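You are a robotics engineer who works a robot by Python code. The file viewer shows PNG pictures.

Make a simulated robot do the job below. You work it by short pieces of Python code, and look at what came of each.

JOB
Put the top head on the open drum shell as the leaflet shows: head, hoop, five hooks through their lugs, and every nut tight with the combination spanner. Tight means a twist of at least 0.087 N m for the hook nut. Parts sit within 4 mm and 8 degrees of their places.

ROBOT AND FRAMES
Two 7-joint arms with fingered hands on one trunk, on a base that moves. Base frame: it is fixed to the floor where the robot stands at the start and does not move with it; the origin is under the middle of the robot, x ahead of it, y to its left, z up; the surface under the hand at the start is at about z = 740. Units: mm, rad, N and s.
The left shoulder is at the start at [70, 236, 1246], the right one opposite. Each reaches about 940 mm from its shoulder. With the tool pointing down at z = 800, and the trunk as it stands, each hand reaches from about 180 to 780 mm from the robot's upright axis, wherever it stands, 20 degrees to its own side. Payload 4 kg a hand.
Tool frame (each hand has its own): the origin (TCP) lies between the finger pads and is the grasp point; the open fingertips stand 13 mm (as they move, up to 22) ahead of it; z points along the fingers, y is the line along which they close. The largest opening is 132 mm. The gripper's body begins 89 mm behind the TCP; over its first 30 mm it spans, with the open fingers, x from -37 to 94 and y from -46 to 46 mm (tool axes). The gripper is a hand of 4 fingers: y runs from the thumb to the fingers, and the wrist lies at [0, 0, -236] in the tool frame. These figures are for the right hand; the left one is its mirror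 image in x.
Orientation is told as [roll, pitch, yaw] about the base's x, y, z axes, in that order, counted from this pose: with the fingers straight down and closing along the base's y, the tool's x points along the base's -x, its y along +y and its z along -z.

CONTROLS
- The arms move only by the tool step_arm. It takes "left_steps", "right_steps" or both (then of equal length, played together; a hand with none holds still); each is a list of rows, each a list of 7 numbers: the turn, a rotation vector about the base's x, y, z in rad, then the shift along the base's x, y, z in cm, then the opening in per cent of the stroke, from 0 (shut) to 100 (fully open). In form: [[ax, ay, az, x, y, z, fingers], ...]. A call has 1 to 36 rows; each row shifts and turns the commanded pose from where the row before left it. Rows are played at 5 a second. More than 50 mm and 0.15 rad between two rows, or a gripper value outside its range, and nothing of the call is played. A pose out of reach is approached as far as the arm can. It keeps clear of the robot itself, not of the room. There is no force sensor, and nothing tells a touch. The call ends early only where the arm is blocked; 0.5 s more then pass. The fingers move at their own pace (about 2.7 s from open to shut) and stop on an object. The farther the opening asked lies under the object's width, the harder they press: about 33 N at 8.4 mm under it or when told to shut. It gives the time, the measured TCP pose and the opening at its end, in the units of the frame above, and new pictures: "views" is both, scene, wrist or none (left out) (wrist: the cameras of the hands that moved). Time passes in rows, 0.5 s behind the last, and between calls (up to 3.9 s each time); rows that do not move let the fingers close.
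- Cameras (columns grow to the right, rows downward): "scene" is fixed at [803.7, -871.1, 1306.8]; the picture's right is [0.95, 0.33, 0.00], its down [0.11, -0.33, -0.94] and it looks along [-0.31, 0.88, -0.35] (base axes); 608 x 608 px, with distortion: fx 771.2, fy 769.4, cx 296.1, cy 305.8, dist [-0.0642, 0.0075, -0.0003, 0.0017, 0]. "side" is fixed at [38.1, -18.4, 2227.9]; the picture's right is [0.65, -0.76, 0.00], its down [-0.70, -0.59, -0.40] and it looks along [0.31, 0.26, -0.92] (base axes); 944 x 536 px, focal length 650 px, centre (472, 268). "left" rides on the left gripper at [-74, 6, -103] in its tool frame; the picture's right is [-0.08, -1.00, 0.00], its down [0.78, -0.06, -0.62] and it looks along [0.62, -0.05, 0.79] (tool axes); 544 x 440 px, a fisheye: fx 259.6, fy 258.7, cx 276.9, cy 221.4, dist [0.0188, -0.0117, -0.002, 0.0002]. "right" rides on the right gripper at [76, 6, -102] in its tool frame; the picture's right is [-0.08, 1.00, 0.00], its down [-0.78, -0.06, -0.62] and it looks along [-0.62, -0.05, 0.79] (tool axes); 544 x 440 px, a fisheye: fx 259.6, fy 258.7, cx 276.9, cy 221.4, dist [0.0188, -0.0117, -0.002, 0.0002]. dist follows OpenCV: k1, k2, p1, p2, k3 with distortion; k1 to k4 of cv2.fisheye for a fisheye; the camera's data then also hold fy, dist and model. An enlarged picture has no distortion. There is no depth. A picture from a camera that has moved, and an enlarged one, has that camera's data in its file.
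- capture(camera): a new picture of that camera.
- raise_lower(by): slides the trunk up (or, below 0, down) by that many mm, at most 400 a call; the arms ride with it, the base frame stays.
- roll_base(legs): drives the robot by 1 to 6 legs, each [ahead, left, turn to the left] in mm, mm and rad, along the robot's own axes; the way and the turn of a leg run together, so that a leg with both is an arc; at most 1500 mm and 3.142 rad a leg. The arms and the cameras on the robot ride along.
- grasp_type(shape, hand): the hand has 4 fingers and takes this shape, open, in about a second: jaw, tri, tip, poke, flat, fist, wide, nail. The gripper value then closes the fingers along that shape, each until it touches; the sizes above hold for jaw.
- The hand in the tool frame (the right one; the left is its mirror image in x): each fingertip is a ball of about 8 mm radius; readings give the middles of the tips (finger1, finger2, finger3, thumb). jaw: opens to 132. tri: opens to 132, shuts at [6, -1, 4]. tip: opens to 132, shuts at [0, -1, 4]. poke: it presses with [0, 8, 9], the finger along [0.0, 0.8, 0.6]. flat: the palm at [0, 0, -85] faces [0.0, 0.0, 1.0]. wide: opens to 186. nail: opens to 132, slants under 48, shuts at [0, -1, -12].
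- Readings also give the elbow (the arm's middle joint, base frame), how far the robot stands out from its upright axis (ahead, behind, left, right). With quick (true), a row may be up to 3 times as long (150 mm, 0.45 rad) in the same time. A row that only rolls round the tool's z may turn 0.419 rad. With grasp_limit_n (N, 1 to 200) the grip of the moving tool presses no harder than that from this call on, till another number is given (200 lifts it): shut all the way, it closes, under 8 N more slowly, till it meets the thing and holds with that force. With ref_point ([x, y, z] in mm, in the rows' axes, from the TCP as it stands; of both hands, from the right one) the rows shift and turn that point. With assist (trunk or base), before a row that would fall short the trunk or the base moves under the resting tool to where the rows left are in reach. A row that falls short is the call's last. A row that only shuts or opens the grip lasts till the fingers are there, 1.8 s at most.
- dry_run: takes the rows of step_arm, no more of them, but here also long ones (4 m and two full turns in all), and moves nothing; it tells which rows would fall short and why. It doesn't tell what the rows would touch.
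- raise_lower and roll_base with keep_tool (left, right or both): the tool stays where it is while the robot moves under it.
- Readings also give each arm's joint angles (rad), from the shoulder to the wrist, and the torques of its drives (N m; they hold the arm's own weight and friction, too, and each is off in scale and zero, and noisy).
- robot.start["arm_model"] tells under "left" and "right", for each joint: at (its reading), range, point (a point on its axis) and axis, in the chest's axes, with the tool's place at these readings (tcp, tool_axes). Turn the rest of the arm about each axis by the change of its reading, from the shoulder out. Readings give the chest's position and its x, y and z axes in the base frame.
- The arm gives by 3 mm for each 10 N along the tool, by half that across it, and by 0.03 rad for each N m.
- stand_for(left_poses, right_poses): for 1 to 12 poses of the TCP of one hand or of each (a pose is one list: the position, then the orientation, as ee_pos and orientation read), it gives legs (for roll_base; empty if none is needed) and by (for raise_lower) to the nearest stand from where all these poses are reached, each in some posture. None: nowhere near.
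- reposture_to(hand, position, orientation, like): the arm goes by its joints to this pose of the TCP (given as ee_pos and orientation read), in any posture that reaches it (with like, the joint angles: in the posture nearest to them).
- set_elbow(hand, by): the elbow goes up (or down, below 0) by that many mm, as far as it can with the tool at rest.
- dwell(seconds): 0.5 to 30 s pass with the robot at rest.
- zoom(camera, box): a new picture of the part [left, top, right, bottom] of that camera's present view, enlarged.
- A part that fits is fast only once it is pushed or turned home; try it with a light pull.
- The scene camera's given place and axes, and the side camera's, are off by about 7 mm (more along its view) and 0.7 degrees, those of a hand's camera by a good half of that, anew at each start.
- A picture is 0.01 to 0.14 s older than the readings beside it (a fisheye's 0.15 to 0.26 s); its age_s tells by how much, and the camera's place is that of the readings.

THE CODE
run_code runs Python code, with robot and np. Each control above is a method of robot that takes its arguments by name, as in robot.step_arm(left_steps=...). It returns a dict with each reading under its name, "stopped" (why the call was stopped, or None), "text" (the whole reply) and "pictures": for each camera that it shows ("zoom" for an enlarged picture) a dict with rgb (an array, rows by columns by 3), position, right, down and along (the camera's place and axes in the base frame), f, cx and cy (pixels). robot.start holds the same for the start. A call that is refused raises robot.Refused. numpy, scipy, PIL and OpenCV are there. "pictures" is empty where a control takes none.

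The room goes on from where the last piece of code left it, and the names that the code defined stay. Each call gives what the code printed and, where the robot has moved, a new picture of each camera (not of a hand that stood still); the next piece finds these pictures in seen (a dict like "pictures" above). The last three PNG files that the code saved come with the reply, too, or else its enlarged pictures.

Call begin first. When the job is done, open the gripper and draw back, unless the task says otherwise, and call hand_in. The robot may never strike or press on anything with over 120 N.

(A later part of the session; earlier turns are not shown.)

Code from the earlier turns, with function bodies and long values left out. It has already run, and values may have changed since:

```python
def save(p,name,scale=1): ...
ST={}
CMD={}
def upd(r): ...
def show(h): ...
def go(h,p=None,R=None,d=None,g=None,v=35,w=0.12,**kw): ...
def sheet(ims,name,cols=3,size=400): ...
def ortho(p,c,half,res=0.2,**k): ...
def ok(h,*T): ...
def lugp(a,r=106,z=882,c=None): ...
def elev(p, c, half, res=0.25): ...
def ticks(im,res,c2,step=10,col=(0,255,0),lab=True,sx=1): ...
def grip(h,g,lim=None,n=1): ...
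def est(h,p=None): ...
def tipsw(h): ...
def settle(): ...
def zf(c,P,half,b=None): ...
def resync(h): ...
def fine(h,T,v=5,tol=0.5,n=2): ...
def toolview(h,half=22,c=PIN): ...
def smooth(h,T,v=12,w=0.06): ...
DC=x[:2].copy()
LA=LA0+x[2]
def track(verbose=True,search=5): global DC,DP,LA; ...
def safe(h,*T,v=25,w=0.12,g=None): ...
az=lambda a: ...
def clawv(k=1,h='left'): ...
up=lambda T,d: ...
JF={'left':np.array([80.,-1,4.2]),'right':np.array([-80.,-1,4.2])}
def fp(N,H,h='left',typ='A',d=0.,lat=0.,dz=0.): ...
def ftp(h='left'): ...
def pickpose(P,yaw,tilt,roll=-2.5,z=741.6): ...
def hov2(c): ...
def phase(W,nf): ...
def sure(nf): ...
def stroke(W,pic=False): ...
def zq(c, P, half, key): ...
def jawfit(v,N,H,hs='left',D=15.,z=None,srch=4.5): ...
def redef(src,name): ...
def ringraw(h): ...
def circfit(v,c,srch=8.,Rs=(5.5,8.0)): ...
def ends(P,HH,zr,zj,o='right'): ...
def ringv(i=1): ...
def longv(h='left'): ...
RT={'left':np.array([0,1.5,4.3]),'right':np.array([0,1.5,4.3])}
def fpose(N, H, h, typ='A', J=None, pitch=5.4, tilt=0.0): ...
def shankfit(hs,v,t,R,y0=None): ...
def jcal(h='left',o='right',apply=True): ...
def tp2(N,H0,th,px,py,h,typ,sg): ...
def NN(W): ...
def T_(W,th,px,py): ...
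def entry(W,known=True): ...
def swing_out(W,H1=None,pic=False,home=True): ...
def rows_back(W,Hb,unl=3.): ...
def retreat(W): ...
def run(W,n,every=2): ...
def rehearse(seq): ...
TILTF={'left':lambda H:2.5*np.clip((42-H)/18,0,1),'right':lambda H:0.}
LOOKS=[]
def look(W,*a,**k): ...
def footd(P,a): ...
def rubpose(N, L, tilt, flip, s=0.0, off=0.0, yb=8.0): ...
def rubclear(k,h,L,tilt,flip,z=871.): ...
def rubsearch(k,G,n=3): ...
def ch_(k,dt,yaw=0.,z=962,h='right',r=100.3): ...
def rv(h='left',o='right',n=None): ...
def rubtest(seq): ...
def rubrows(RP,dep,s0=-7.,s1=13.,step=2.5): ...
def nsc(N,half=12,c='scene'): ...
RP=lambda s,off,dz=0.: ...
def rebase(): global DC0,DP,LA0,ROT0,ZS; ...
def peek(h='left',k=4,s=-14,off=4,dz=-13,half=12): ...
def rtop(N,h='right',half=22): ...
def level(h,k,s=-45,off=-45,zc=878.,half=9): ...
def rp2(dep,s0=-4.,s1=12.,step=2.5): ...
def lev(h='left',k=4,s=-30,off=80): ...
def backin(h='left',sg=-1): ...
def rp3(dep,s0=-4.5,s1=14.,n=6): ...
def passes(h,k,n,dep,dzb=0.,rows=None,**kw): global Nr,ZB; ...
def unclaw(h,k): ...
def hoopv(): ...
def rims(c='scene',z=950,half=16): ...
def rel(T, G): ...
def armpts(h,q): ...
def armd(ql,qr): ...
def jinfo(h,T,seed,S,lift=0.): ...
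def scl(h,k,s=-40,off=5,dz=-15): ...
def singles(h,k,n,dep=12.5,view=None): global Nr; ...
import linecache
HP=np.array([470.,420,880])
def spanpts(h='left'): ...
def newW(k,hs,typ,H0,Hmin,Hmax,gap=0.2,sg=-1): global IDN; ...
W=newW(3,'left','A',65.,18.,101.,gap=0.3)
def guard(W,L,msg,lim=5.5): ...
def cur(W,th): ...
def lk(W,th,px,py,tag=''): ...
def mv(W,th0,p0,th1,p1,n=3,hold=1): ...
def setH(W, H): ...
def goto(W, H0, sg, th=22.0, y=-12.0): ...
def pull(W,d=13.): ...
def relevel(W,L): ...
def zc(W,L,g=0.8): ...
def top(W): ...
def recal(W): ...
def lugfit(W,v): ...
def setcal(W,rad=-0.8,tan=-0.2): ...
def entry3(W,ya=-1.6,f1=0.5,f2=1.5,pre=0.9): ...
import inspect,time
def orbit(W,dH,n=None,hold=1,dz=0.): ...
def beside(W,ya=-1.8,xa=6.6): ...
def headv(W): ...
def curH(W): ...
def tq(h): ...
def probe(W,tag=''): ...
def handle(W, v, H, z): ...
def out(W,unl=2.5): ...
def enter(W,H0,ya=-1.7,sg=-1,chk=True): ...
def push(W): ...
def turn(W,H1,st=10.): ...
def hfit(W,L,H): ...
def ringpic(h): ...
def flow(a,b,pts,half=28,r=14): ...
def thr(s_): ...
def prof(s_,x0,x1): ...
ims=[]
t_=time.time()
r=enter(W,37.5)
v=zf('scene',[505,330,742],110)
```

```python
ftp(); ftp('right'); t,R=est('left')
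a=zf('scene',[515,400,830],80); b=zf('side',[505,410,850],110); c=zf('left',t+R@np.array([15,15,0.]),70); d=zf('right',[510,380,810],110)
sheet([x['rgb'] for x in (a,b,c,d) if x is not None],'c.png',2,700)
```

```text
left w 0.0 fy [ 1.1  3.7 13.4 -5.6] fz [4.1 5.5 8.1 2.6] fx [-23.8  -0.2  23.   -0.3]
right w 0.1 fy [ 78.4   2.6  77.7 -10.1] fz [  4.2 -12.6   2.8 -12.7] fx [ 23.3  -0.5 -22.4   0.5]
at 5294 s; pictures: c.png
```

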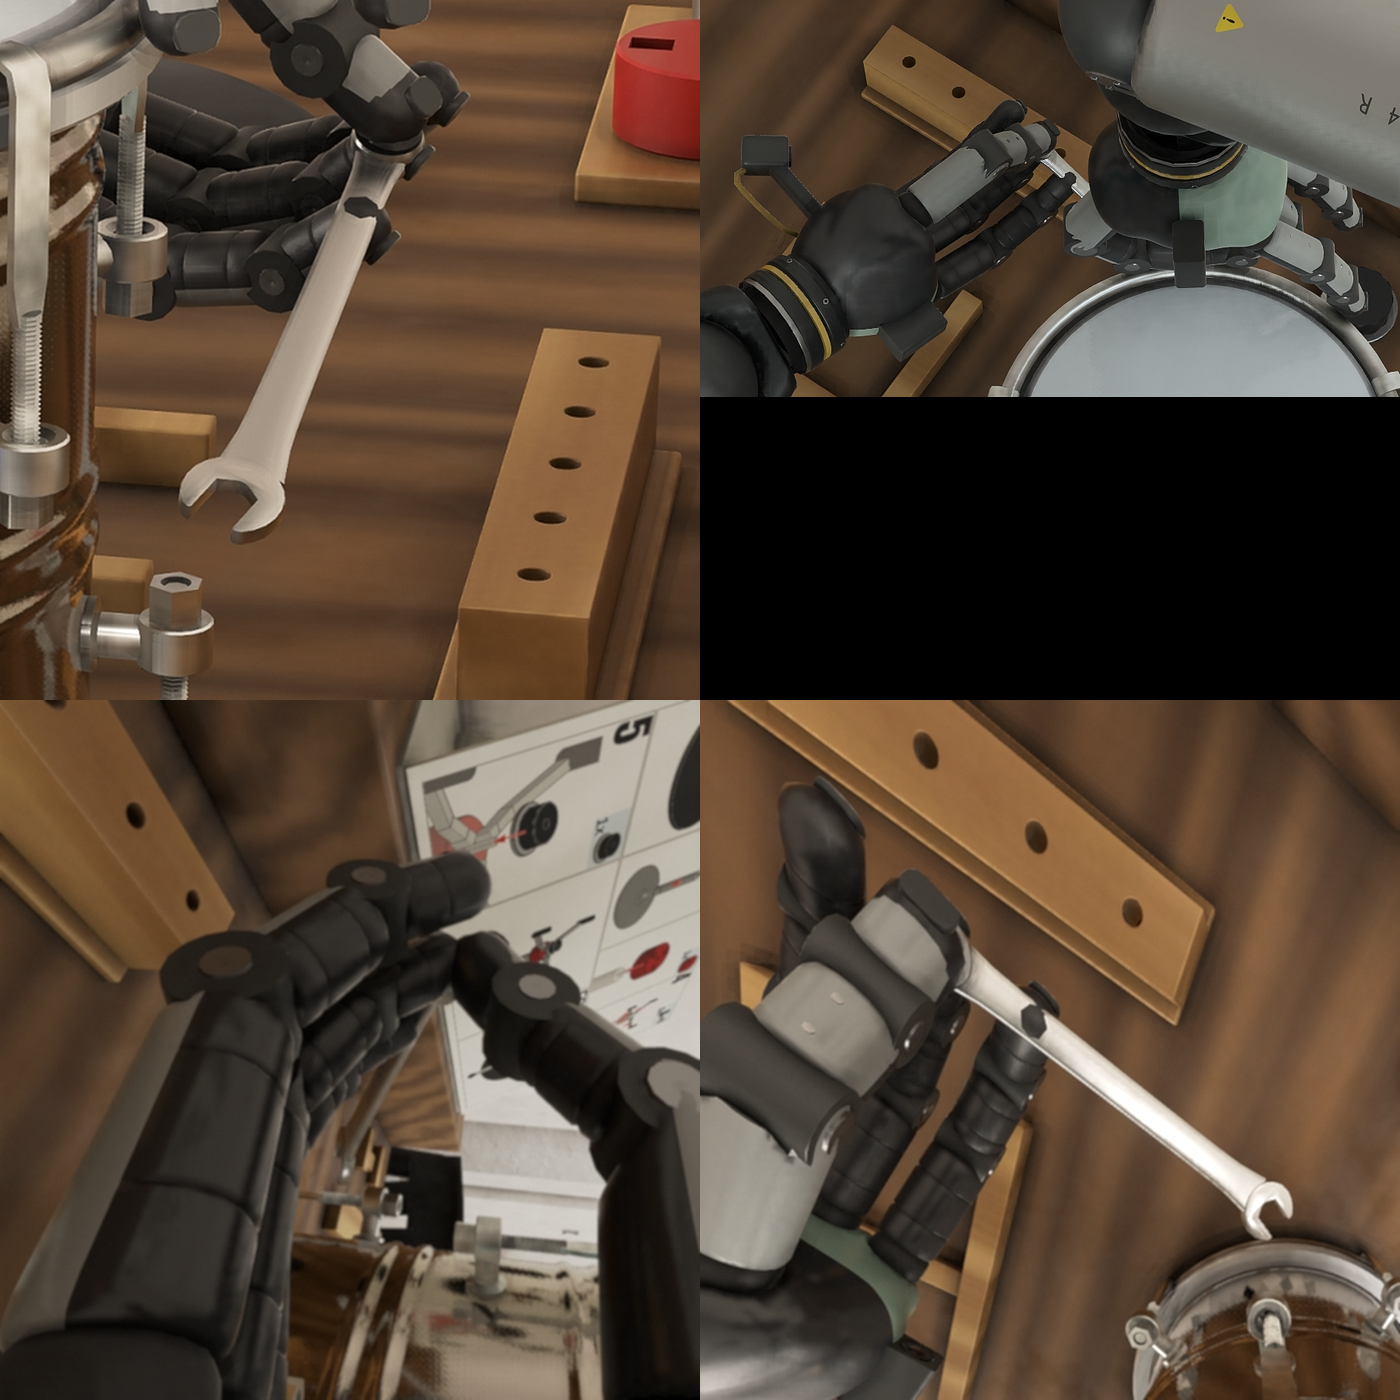

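```python
c=lugp(LA[3],100,962); ims=[zf('scene',c,32)['rgb'],zf('right',c,22)['rgb']]
ims.append(zf('scene',[512,420,868],32)['rgb']); r=upd(robot.dwell(seconds=1.0)); ftp(); ftp('right'); ims.append(zf('scene',[512,420,868],32)['rgb']); track()
sheet(ims,'c.png',2,600); print(r['text'][:1500])
```

```text
left w 0.0 fy [ 1.1  3.  14.2 -7.2] fz [4.1 5.1 7.  3.7] fx [-23.8  -0.4  22.9   0. ]
right w 0.1 fy [ 78.4   2.6  77.7 -10.1] fz [  4.2 -12.6   2.8 -12.7] fx [ 23.3  -0.5 -22.4   0.5]
drum [411.989 230.268  -1.097] change [ 0.096 -0.09  -0.097] res 0.03 [0.91, 0.84, 0.94]
time_s: 5301.5
left_ee_pos: [513.1, 430.1, 873.8]
left_orientation: [-1.44, -0.12, 1.395]
left_grip_width: 0.0
left_shape: jaw
left_fingertips: [[-23.8, 1.1, 4.1], [-0.4, 3.0, 5.1], [22.9, 14.2, 7.0], [0.0, -7.2, 3.7]]
left_joint angles: [0.602, 0.82, -1.578, 1.923, 0.747, -0.314, -2.529]
left_joint torques: [12.29, 4.39, 6.84, 5.56, 1.28, 1.05, -0.2]
left_elbow: [44.7, 684.8, 1029.2]
right_ee_pos: [487.1, 299.4, 961.7]
right_orientation: [0.054, 0.005, -2.429]
right_grip_width: 0.1
right_shape: nail
right_fingertips: [[23.3, 78.4, 4.2], [-0.5, 2.6, -12.6], [-22.4, 77.7, 2.8], [0.5, -10.1, -12.7]]
right_joint angles: [1.993, 0.23, -2.007, 1.794, -1.204, 0.298, -1.972]
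right_joint torques: [18.48, 1.87, 6.78, -4.07, -0.39, 0.07, -0.08]
right_elbow: [469.1, 33.3, 1369.6]
trunk travel left (down, up): [-720.0, 220.0]
robot x, y, heading: [2.8, 163.7, 0.36]
stands out: [597.0, 288.0, 537.0, 353.0]
chest position: [6.8, 171.4, 1241.1]
chest axes: [[0.9381, 0.3462, -0.0034], [-0.3462, 0.9381, -0.001], [0.0028, 0.0021, 1.0]]
at 5304 s; pictures: scene, side, c.png
```

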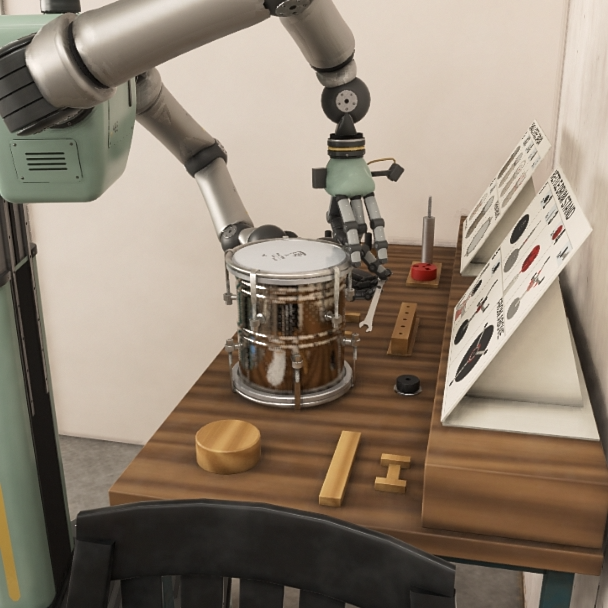

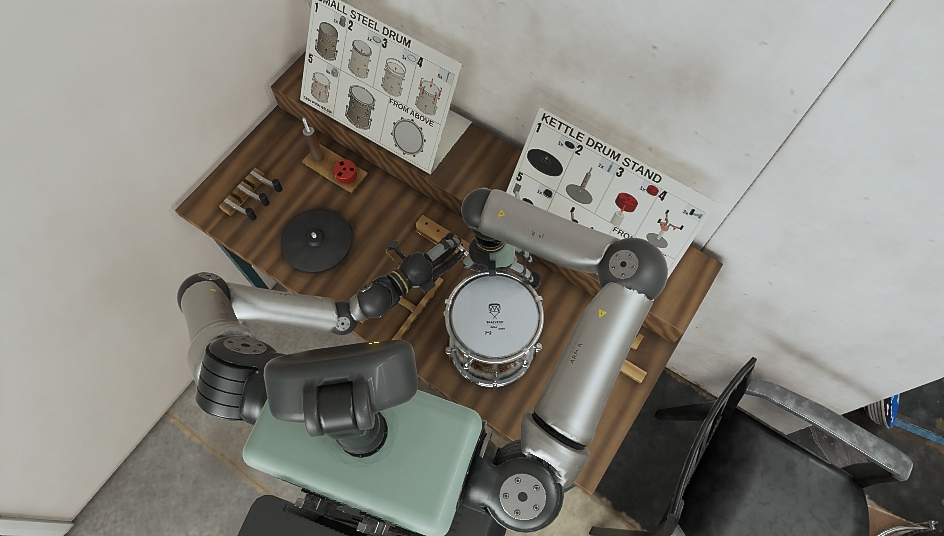

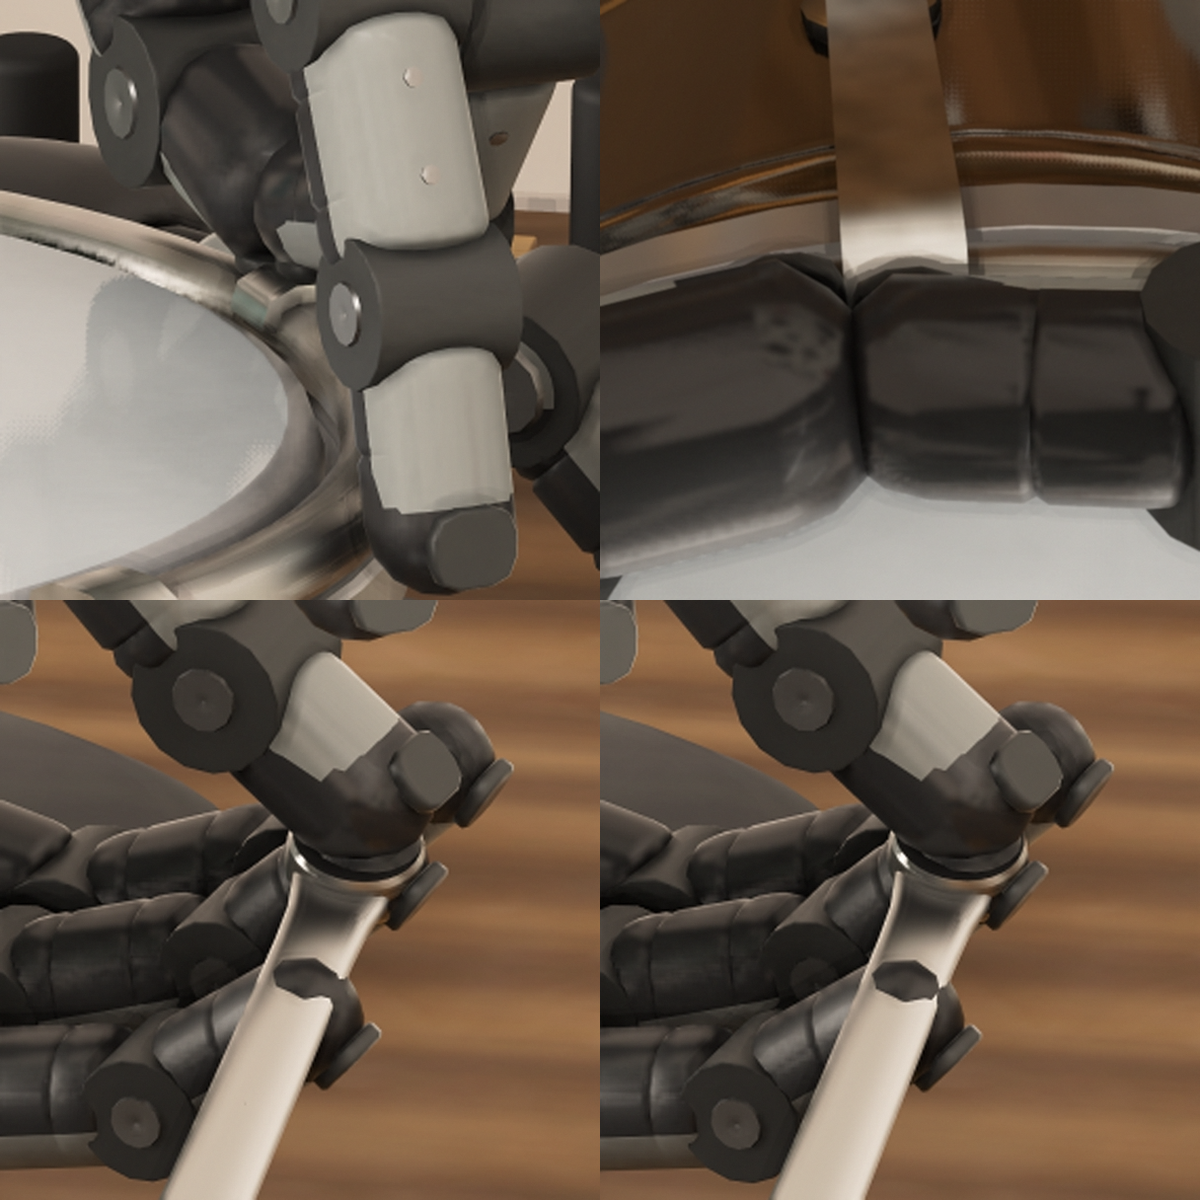

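```python
resync('right'); go('right',d=[0,0,25],v=10); im=clawv(3,'right'); save(im,'c.png')
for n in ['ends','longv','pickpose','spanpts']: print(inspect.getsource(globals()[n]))
ks=sorted([int(k[4:]) for k in linecache.cache if k.startswith('code') and k[4:].isdigit() and 'ringv(' in ''.join(linecache.cache[k][2])]); print(ks)
k0=[k for k in ks if k<660][-1]
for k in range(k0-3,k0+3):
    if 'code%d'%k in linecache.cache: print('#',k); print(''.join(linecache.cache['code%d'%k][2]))
```

```text
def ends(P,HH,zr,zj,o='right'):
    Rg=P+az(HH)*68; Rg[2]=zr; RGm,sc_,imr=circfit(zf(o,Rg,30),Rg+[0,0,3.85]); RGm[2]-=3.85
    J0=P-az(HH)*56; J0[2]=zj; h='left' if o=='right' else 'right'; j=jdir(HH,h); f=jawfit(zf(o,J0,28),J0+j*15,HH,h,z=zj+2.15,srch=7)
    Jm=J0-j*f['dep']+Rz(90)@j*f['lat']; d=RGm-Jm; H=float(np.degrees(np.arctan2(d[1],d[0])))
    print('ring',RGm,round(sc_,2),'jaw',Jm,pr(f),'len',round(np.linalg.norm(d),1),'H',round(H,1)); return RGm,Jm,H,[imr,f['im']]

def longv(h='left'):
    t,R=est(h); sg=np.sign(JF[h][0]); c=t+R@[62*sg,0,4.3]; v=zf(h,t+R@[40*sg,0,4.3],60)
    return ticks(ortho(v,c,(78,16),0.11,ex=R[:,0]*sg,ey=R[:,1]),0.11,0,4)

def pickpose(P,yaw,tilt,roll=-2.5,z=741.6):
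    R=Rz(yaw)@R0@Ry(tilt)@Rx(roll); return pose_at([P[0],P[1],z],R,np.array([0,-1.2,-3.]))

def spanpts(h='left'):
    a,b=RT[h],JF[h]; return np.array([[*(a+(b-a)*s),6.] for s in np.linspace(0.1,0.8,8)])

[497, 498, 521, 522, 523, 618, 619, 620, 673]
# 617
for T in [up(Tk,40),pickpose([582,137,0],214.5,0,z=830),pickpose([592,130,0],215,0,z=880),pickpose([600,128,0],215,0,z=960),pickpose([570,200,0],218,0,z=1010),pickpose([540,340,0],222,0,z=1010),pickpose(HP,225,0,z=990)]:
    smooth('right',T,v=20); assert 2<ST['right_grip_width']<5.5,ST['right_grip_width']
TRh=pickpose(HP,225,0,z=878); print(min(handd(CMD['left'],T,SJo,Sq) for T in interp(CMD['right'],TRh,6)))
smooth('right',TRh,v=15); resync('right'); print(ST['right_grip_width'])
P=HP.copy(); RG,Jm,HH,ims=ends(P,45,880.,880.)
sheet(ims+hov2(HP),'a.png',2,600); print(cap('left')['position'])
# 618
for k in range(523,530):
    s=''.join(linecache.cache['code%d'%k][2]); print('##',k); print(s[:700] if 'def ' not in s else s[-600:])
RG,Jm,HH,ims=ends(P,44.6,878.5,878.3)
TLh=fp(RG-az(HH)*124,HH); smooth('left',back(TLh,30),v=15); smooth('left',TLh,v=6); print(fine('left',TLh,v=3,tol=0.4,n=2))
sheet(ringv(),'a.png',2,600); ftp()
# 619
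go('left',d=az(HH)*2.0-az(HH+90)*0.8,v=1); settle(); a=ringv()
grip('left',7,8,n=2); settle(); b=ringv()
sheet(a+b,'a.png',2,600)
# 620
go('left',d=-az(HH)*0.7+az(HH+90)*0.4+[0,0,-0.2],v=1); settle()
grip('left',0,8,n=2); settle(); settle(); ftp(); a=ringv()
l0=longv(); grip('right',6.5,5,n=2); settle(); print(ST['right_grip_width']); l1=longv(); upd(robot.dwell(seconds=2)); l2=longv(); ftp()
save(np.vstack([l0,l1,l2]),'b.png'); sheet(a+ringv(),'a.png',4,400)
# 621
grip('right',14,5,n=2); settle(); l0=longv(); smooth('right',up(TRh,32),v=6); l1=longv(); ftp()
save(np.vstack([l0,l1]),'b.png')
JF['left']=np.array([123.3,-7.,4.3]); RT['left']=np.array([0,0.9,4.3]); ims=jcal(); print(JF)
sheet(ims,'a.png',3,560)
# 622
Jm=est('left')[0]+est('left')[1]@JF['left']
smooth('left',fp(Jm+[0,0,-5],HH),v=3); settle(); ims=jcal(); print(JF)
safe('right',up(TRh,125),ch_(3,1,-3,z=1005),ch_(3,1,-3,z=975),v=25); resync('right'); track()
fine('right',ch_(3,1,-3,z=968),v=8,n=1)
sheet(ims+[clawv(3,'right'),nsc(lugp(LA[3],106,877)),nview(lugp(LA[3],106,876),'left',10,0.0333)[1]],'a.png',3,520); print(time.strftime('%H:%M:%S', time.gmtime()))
at 5307 s; pictures: scene, right, side, c.png
```

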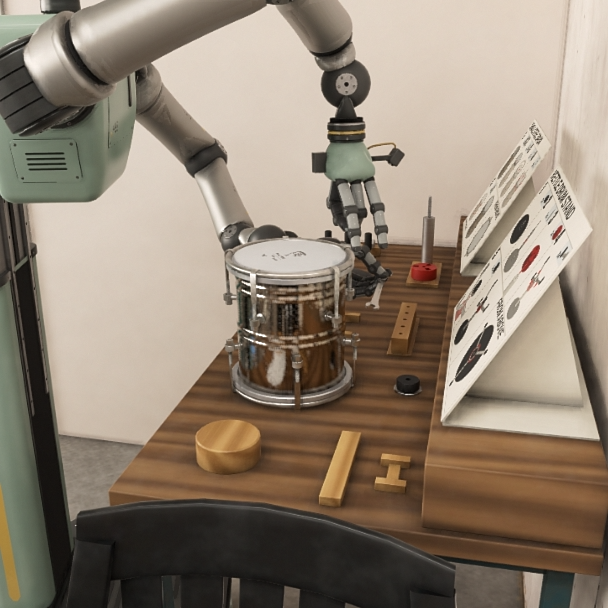

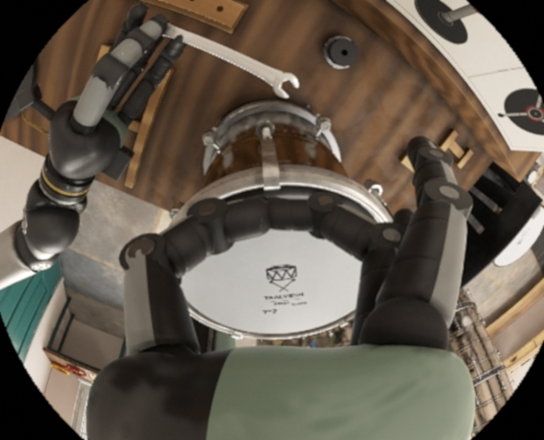

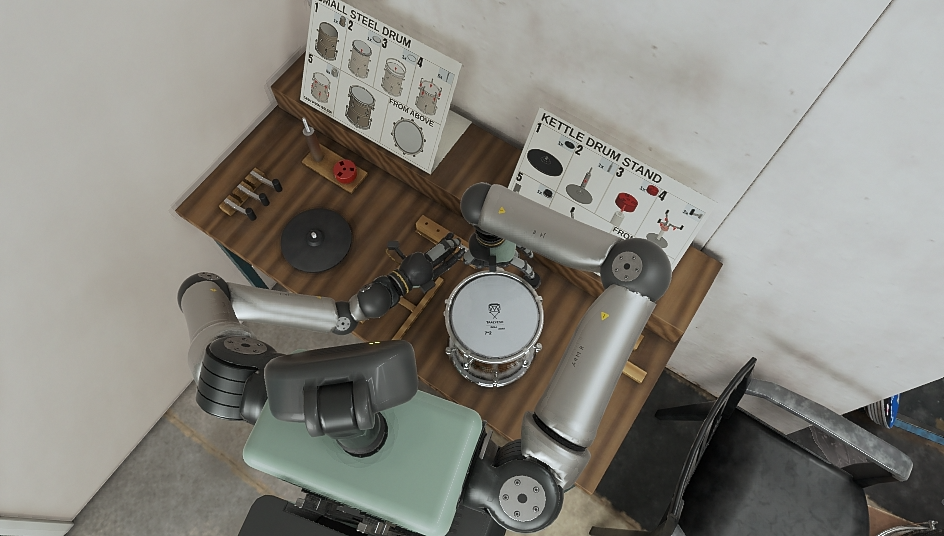

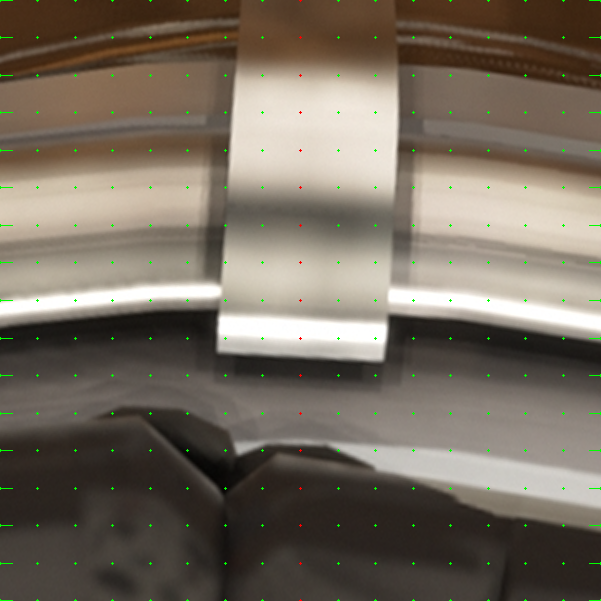

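```python
ftp(); ftp('right'); a=zf('scene',[515,400,860],70); t,R=est('left'); d=zf('right',t+R@[60,0,0],80)
sheet([a['rgb'],d['rgb'],ringpic('left'),longv()],'c.png',2,700)
```

```text
left w 0.0 fy [ 1.1  3.1  6.  -3.7] fz [4.1 4.3 5.3 2.7] fx [-23.8   0.   23.4  -1.1]
right w 0.1 fy [78.4  2.2 77.7 -8.7] fz [  4.2 -12.4   2.8 -13.8] fx [ 23.3   0.1 -22.4  -0.5]
at 5307 s; pictures: c.png
```

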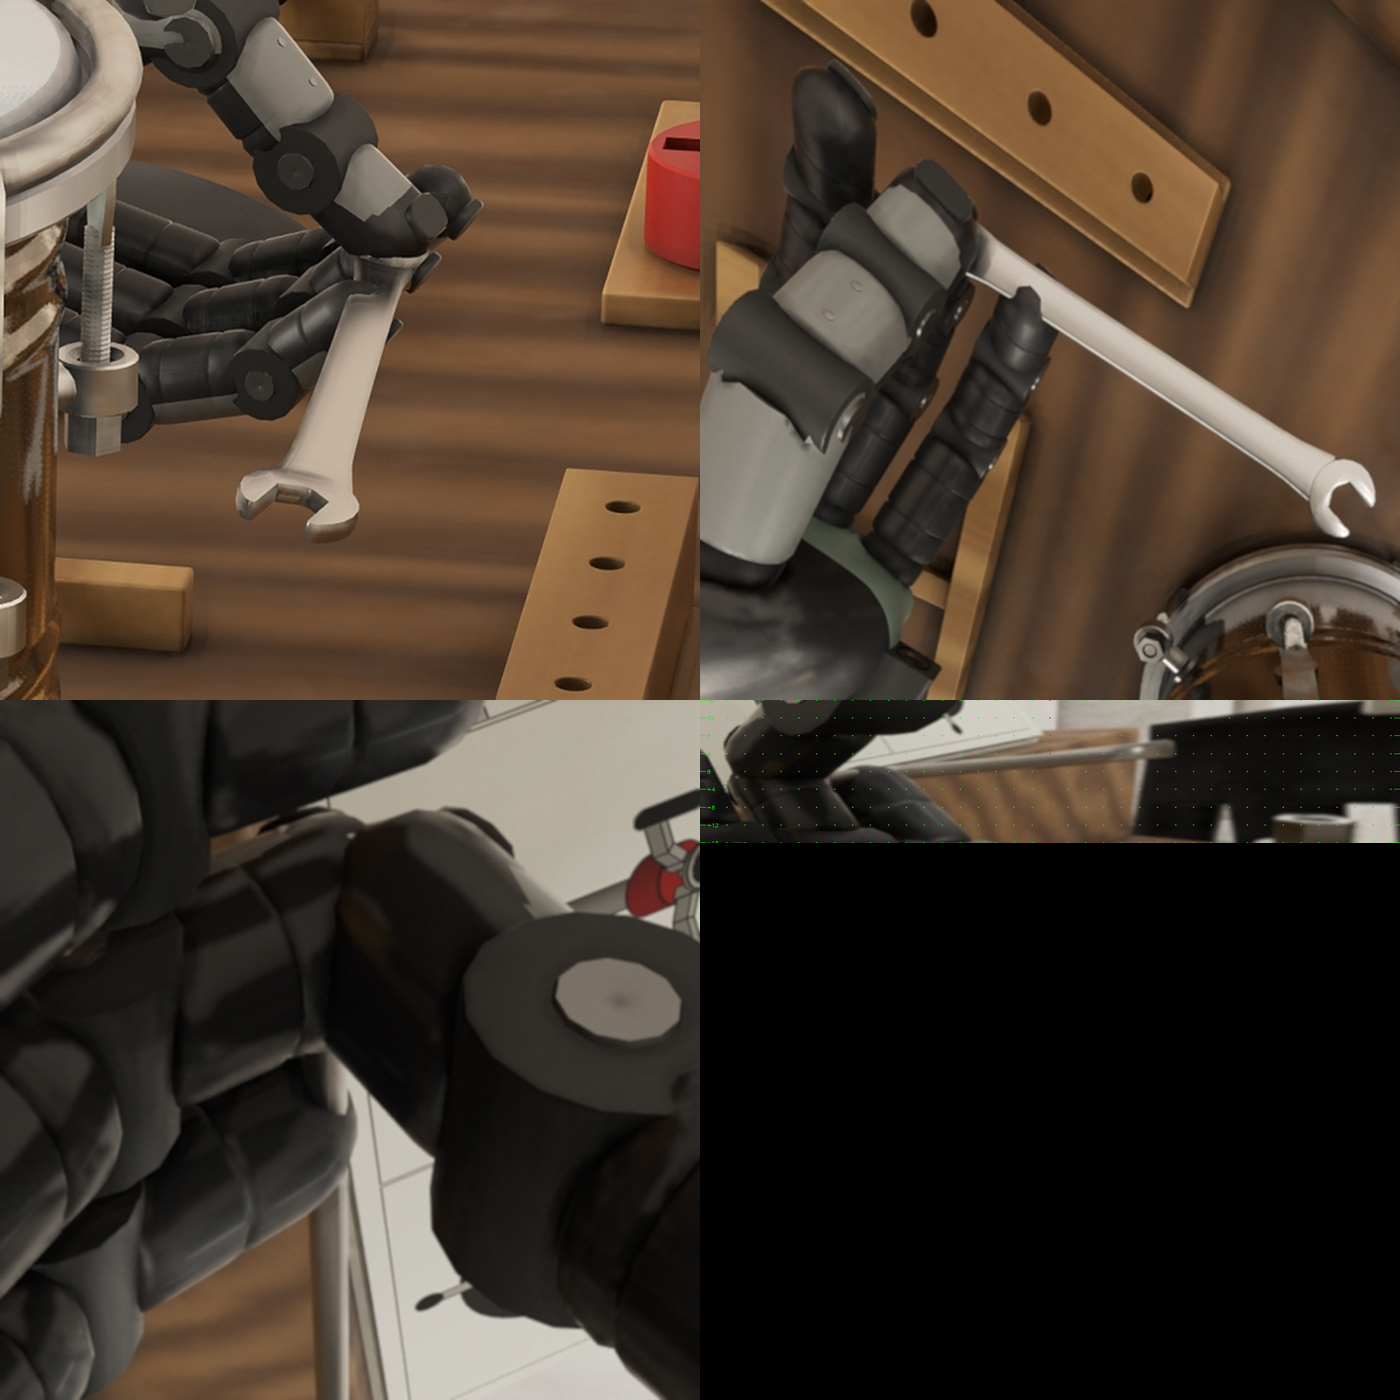

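```python
def ray_(v,u,w,S=None):
    k=1. if S is None else max(v['rgb'].shape[:2])/S; d=np.array(v['along'])+np.array(v['right'])*(u*k-v['cx'])/v['f']+np.array(v['down'])*(w*k-v['cy'])/v['f']; return np.array(v['position'],float),d/np.linalg.norm(d)
def tri2(*rs):
    A=sum(np.eye(3)-np.outer(d,d) for p,d in rs); b=sum((np.eye(3)-np.outer(d,d))@p for p,d in rs); X=np.linalg.solve(A,b); return X,[round(float(np.linalg.norm(np.cross(X-p,d))),1) for p,d in rs]
Jw,e=tri2(ray_(a,297,497,700),ray_(d,643,497,700)); t,R=est('left'); Jt=R.T@(Jw-t); print(Jw,e,Jt,np.linalg.norm(Jt-[0,0,7]))
JF['left']=Jt.copy(); RT['left']=np.array([0,-0.5,7.5])
```

```text
[528.625 307.719 863.027] [0.9, 0.9] [117.741  -7.49   35.361] 121.33975799992272
at 5307 s; pictures: none, as the robot has not moved
```

```python
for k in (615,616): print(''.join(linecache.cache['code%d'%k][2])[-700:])
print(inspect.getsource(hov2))
grip('right',14,5); safe('right',up(CMD['right'],25),v=25)
resync('left'); TILT3=TILTF['left']; TILTF['left']=lambda H:0.
for T in [fp(np.array([525,350,872.]),88),fp(np.array([470,385,878.]),62),fp(HP-az(45)*56+[0,0,-2],45)]:
    assert ok('left',T); smooth('left',T,v=12,w=0.05)
ftp(); safe('right',pickpose(HP,225,0,z=1010),pickpose(HP,225,0,z=925),v=30); resync('right')
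v=zf('right',HP,80); sheet([ticks(ortho(v,HP,(80,25),0.13,ex=az(45),ey=-az(135)),0.13,0,5,lab=False),longv()],'c.png',1,1200)
```

```text
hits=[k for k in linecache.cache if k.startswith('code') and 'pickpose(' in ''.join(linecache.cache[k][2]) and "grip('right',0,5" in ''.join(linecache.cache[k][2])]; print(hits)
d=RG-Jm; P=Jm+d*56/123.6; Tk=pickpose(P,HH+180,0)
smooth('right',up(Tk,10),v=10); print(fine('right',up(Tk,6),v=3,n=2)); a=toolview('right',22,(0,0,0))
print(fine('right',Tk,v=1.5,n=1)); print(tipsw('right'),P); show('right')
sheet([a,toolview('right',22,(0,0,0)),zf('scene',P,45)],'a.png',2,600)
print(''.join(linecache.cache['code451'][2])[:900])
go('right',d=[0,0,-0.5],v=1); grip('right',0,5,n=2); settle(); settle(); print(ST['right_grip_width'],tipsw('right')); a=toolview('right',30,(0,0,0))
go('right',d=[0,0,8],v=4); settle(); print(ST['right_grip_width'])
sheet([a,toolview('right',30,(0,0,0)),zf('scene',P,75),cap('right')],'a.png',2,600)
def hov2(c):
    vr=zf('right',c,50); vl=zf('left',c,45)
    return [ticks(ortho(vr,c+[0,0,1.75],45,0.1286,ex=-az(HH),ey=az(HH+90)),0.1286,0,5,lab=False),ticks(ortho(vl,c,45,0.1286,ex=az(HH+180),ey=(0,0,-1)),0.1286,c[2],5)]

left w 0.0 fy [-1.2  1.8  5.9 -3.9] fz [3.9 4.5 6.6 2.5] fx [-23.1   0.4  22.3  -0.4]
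at 5320 s; pictures: scene, right, left, side
```

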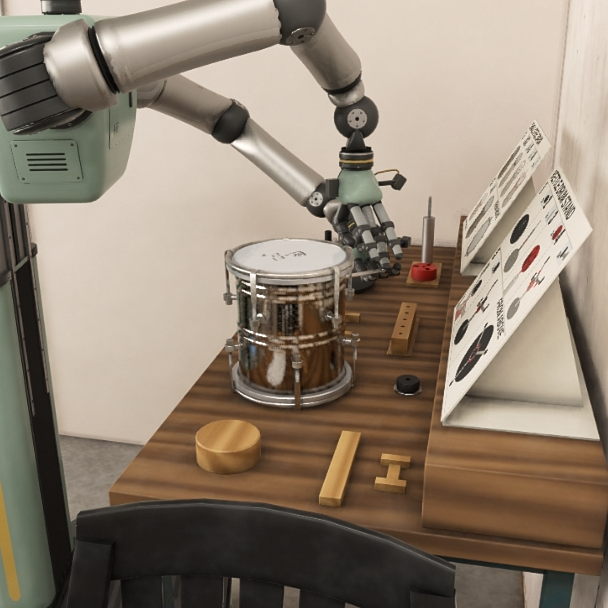

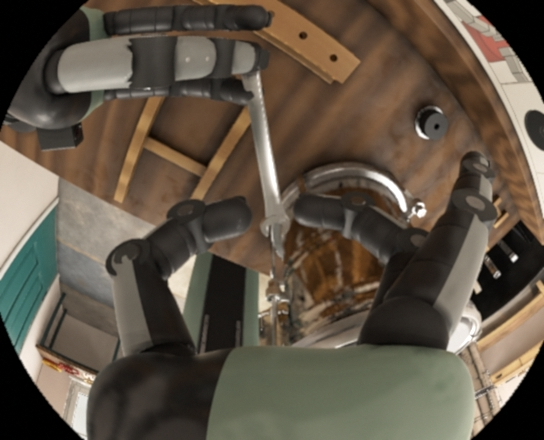

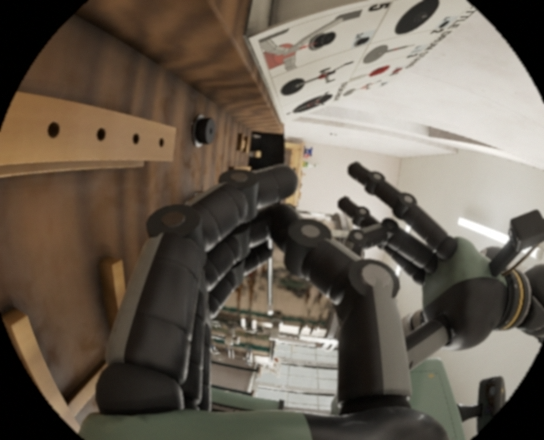

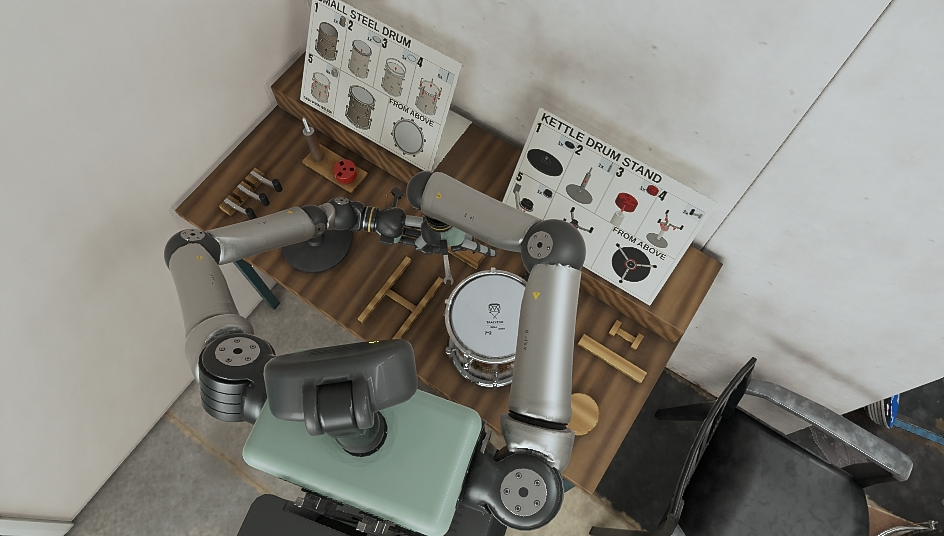

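```python
v=zf('right',HP,80); a=ticks(ortho(v,HP-[0,0,0.5],(80,20),0.14,ex=az(45),ey=-az(135)),0.14,0,5,lab=False)
vl=zf('left',HP-az(45)*15,55); b=ticks(ortho(vl,HP,(80,12),0.14,ex=az(45),ey=(0,0,-1)),0.14,HP[2],2)
print(a.shape,b.shape,vl['position'],v['position']); save(np.vstack([a,b]),'e.png')
```

```text
(287, 1143, 3) (173, 1143, 3) [527.222 598.544 888.597] [ 523.566  466.226 1032.746]
at 5320 s; pictures: e.png
```

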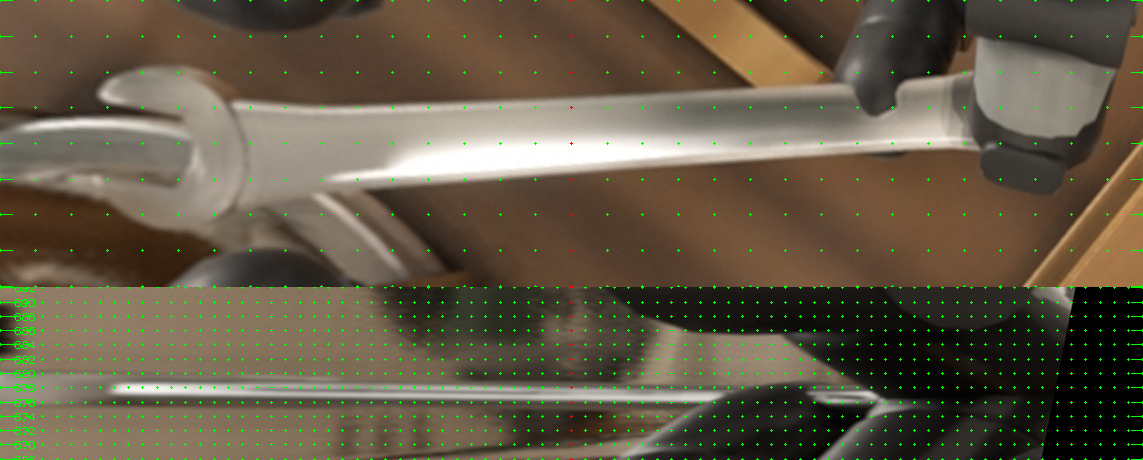

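```python
HH=48.5; P=HP+az(135)*1.1; TRh=pickpose(P,HH+180,0,z=875.2)
smooth('right',up(TRh,14),v=12); print(fine('right',TRh,v=3,n=2)); print(tipsw('right'),P)
sheet([toolview('right',22,(0,0,0))]+hov2(np.r_[P[:2],877.2]),'a.png',3,500)
```

```text
[-0.39  -0.223  0.24 ]
[[561.724 370.111 889.663]
 [483.175 408.518 884.191]
 [531.408 335.648 889.416]
 [455.787 432.672 883.748]] [469.222 420.778 880.   ]
at 5326 s; pictures: scene, right, side, a.png
```

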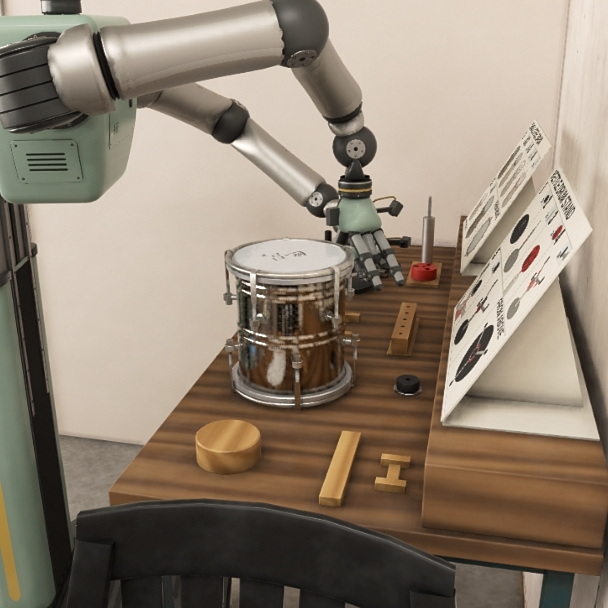

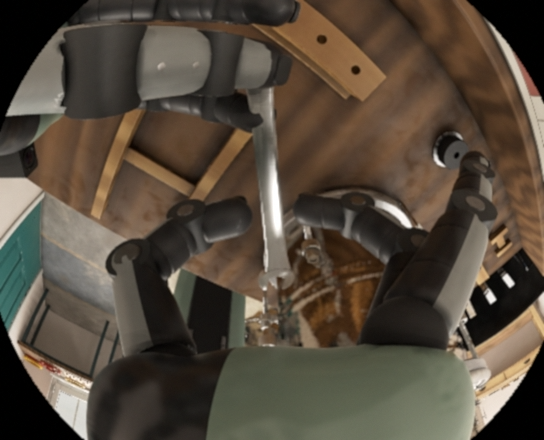

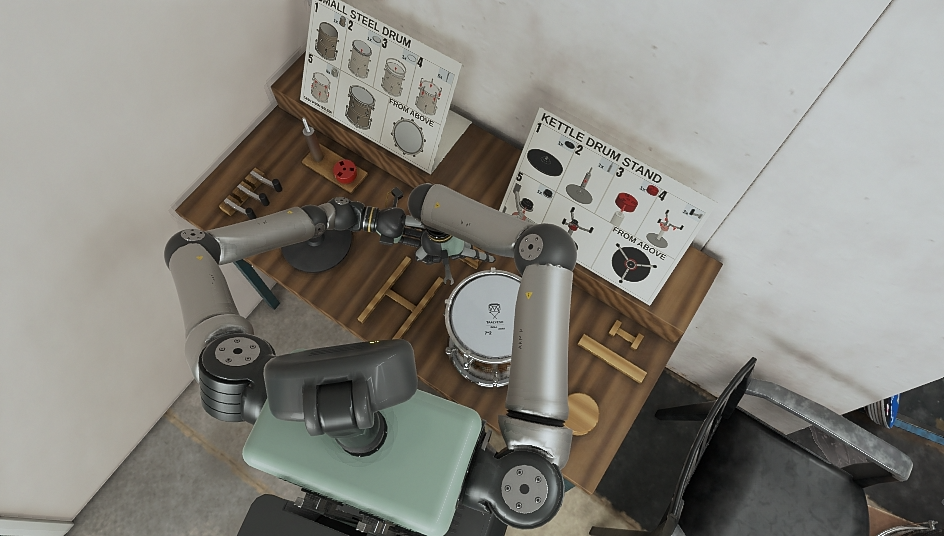

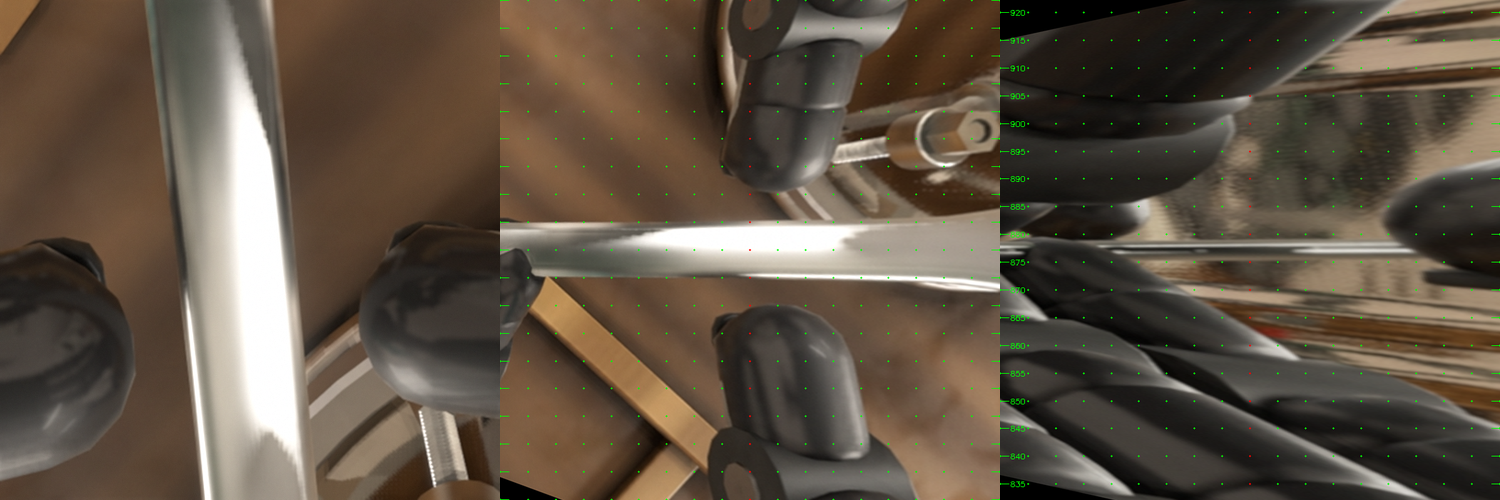

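```python
grip('right',0,5,n=2); settle(); settle(); w=ST['right_grip_width']; print(w); ims=[toolview('right',22,(0,0,0))]+hov2(np.r_[P[:2],877.2])
sheet(ims,'a.png',3,500); ftp()
```

```text
2.2
left w 0.0 fy [-1.2  1.8  8.  -4.3] fz [3.9 4.5 6.7 3.5] fx [-23.1   0.4  22.7  -0.2]
at 5328 s; pictures: scene, right, side, a.png
```

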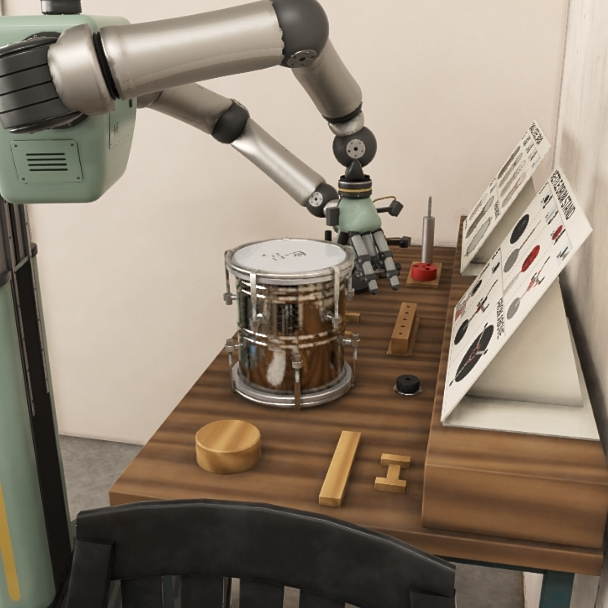

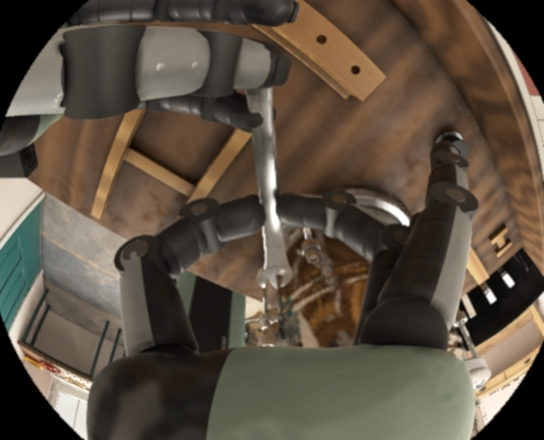

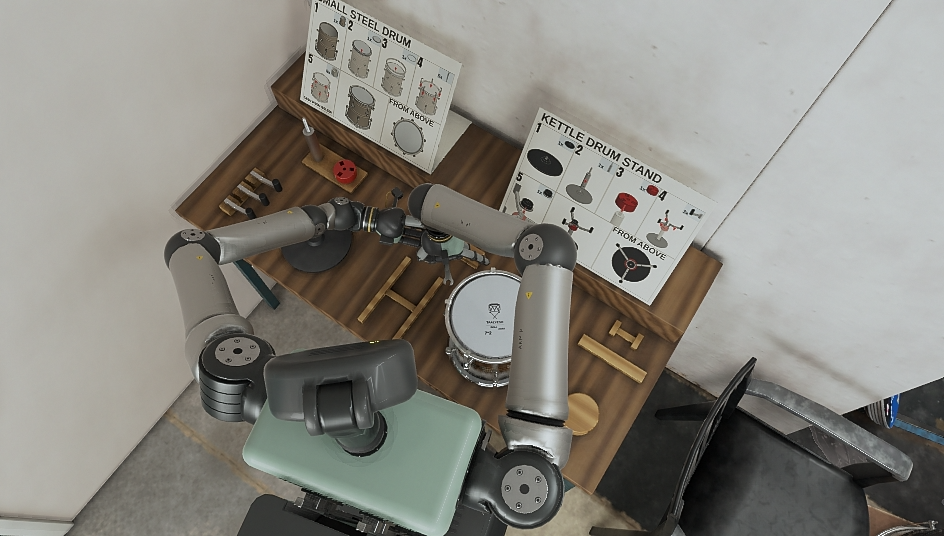

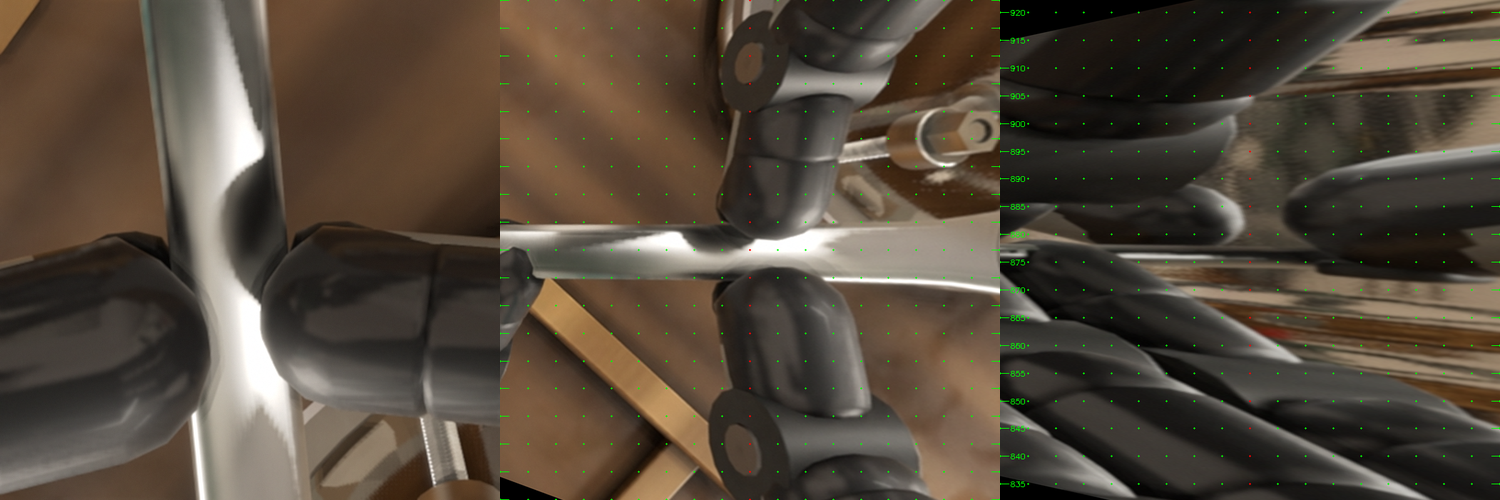

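```python
def shv(P,z): return ticks(ortho(zf('left',np.r_[P[:2],z],30),np.r_[P[:2],z],(30,12),0.06,ex=az(HH+180),ey=(0,0,-1)),0.06,z,1)
a=shv(P,877); go('right',d=[0,0,2.8],v=2); settle(); b=shv(P,877); print(ST['right_grip_width']); ftp('right'); save(np.vstack([a,b]),'e.png')
```

```text
2.2
right w 2.2 fy [ 88.3   8.9  82.3 -13.3] fz [ -1.1 -10.1   2.2 -11.3] fx [ 23.2  -0.5 -23.2   0.2]
at 5329 s; pictures: scene, side, e.png
```

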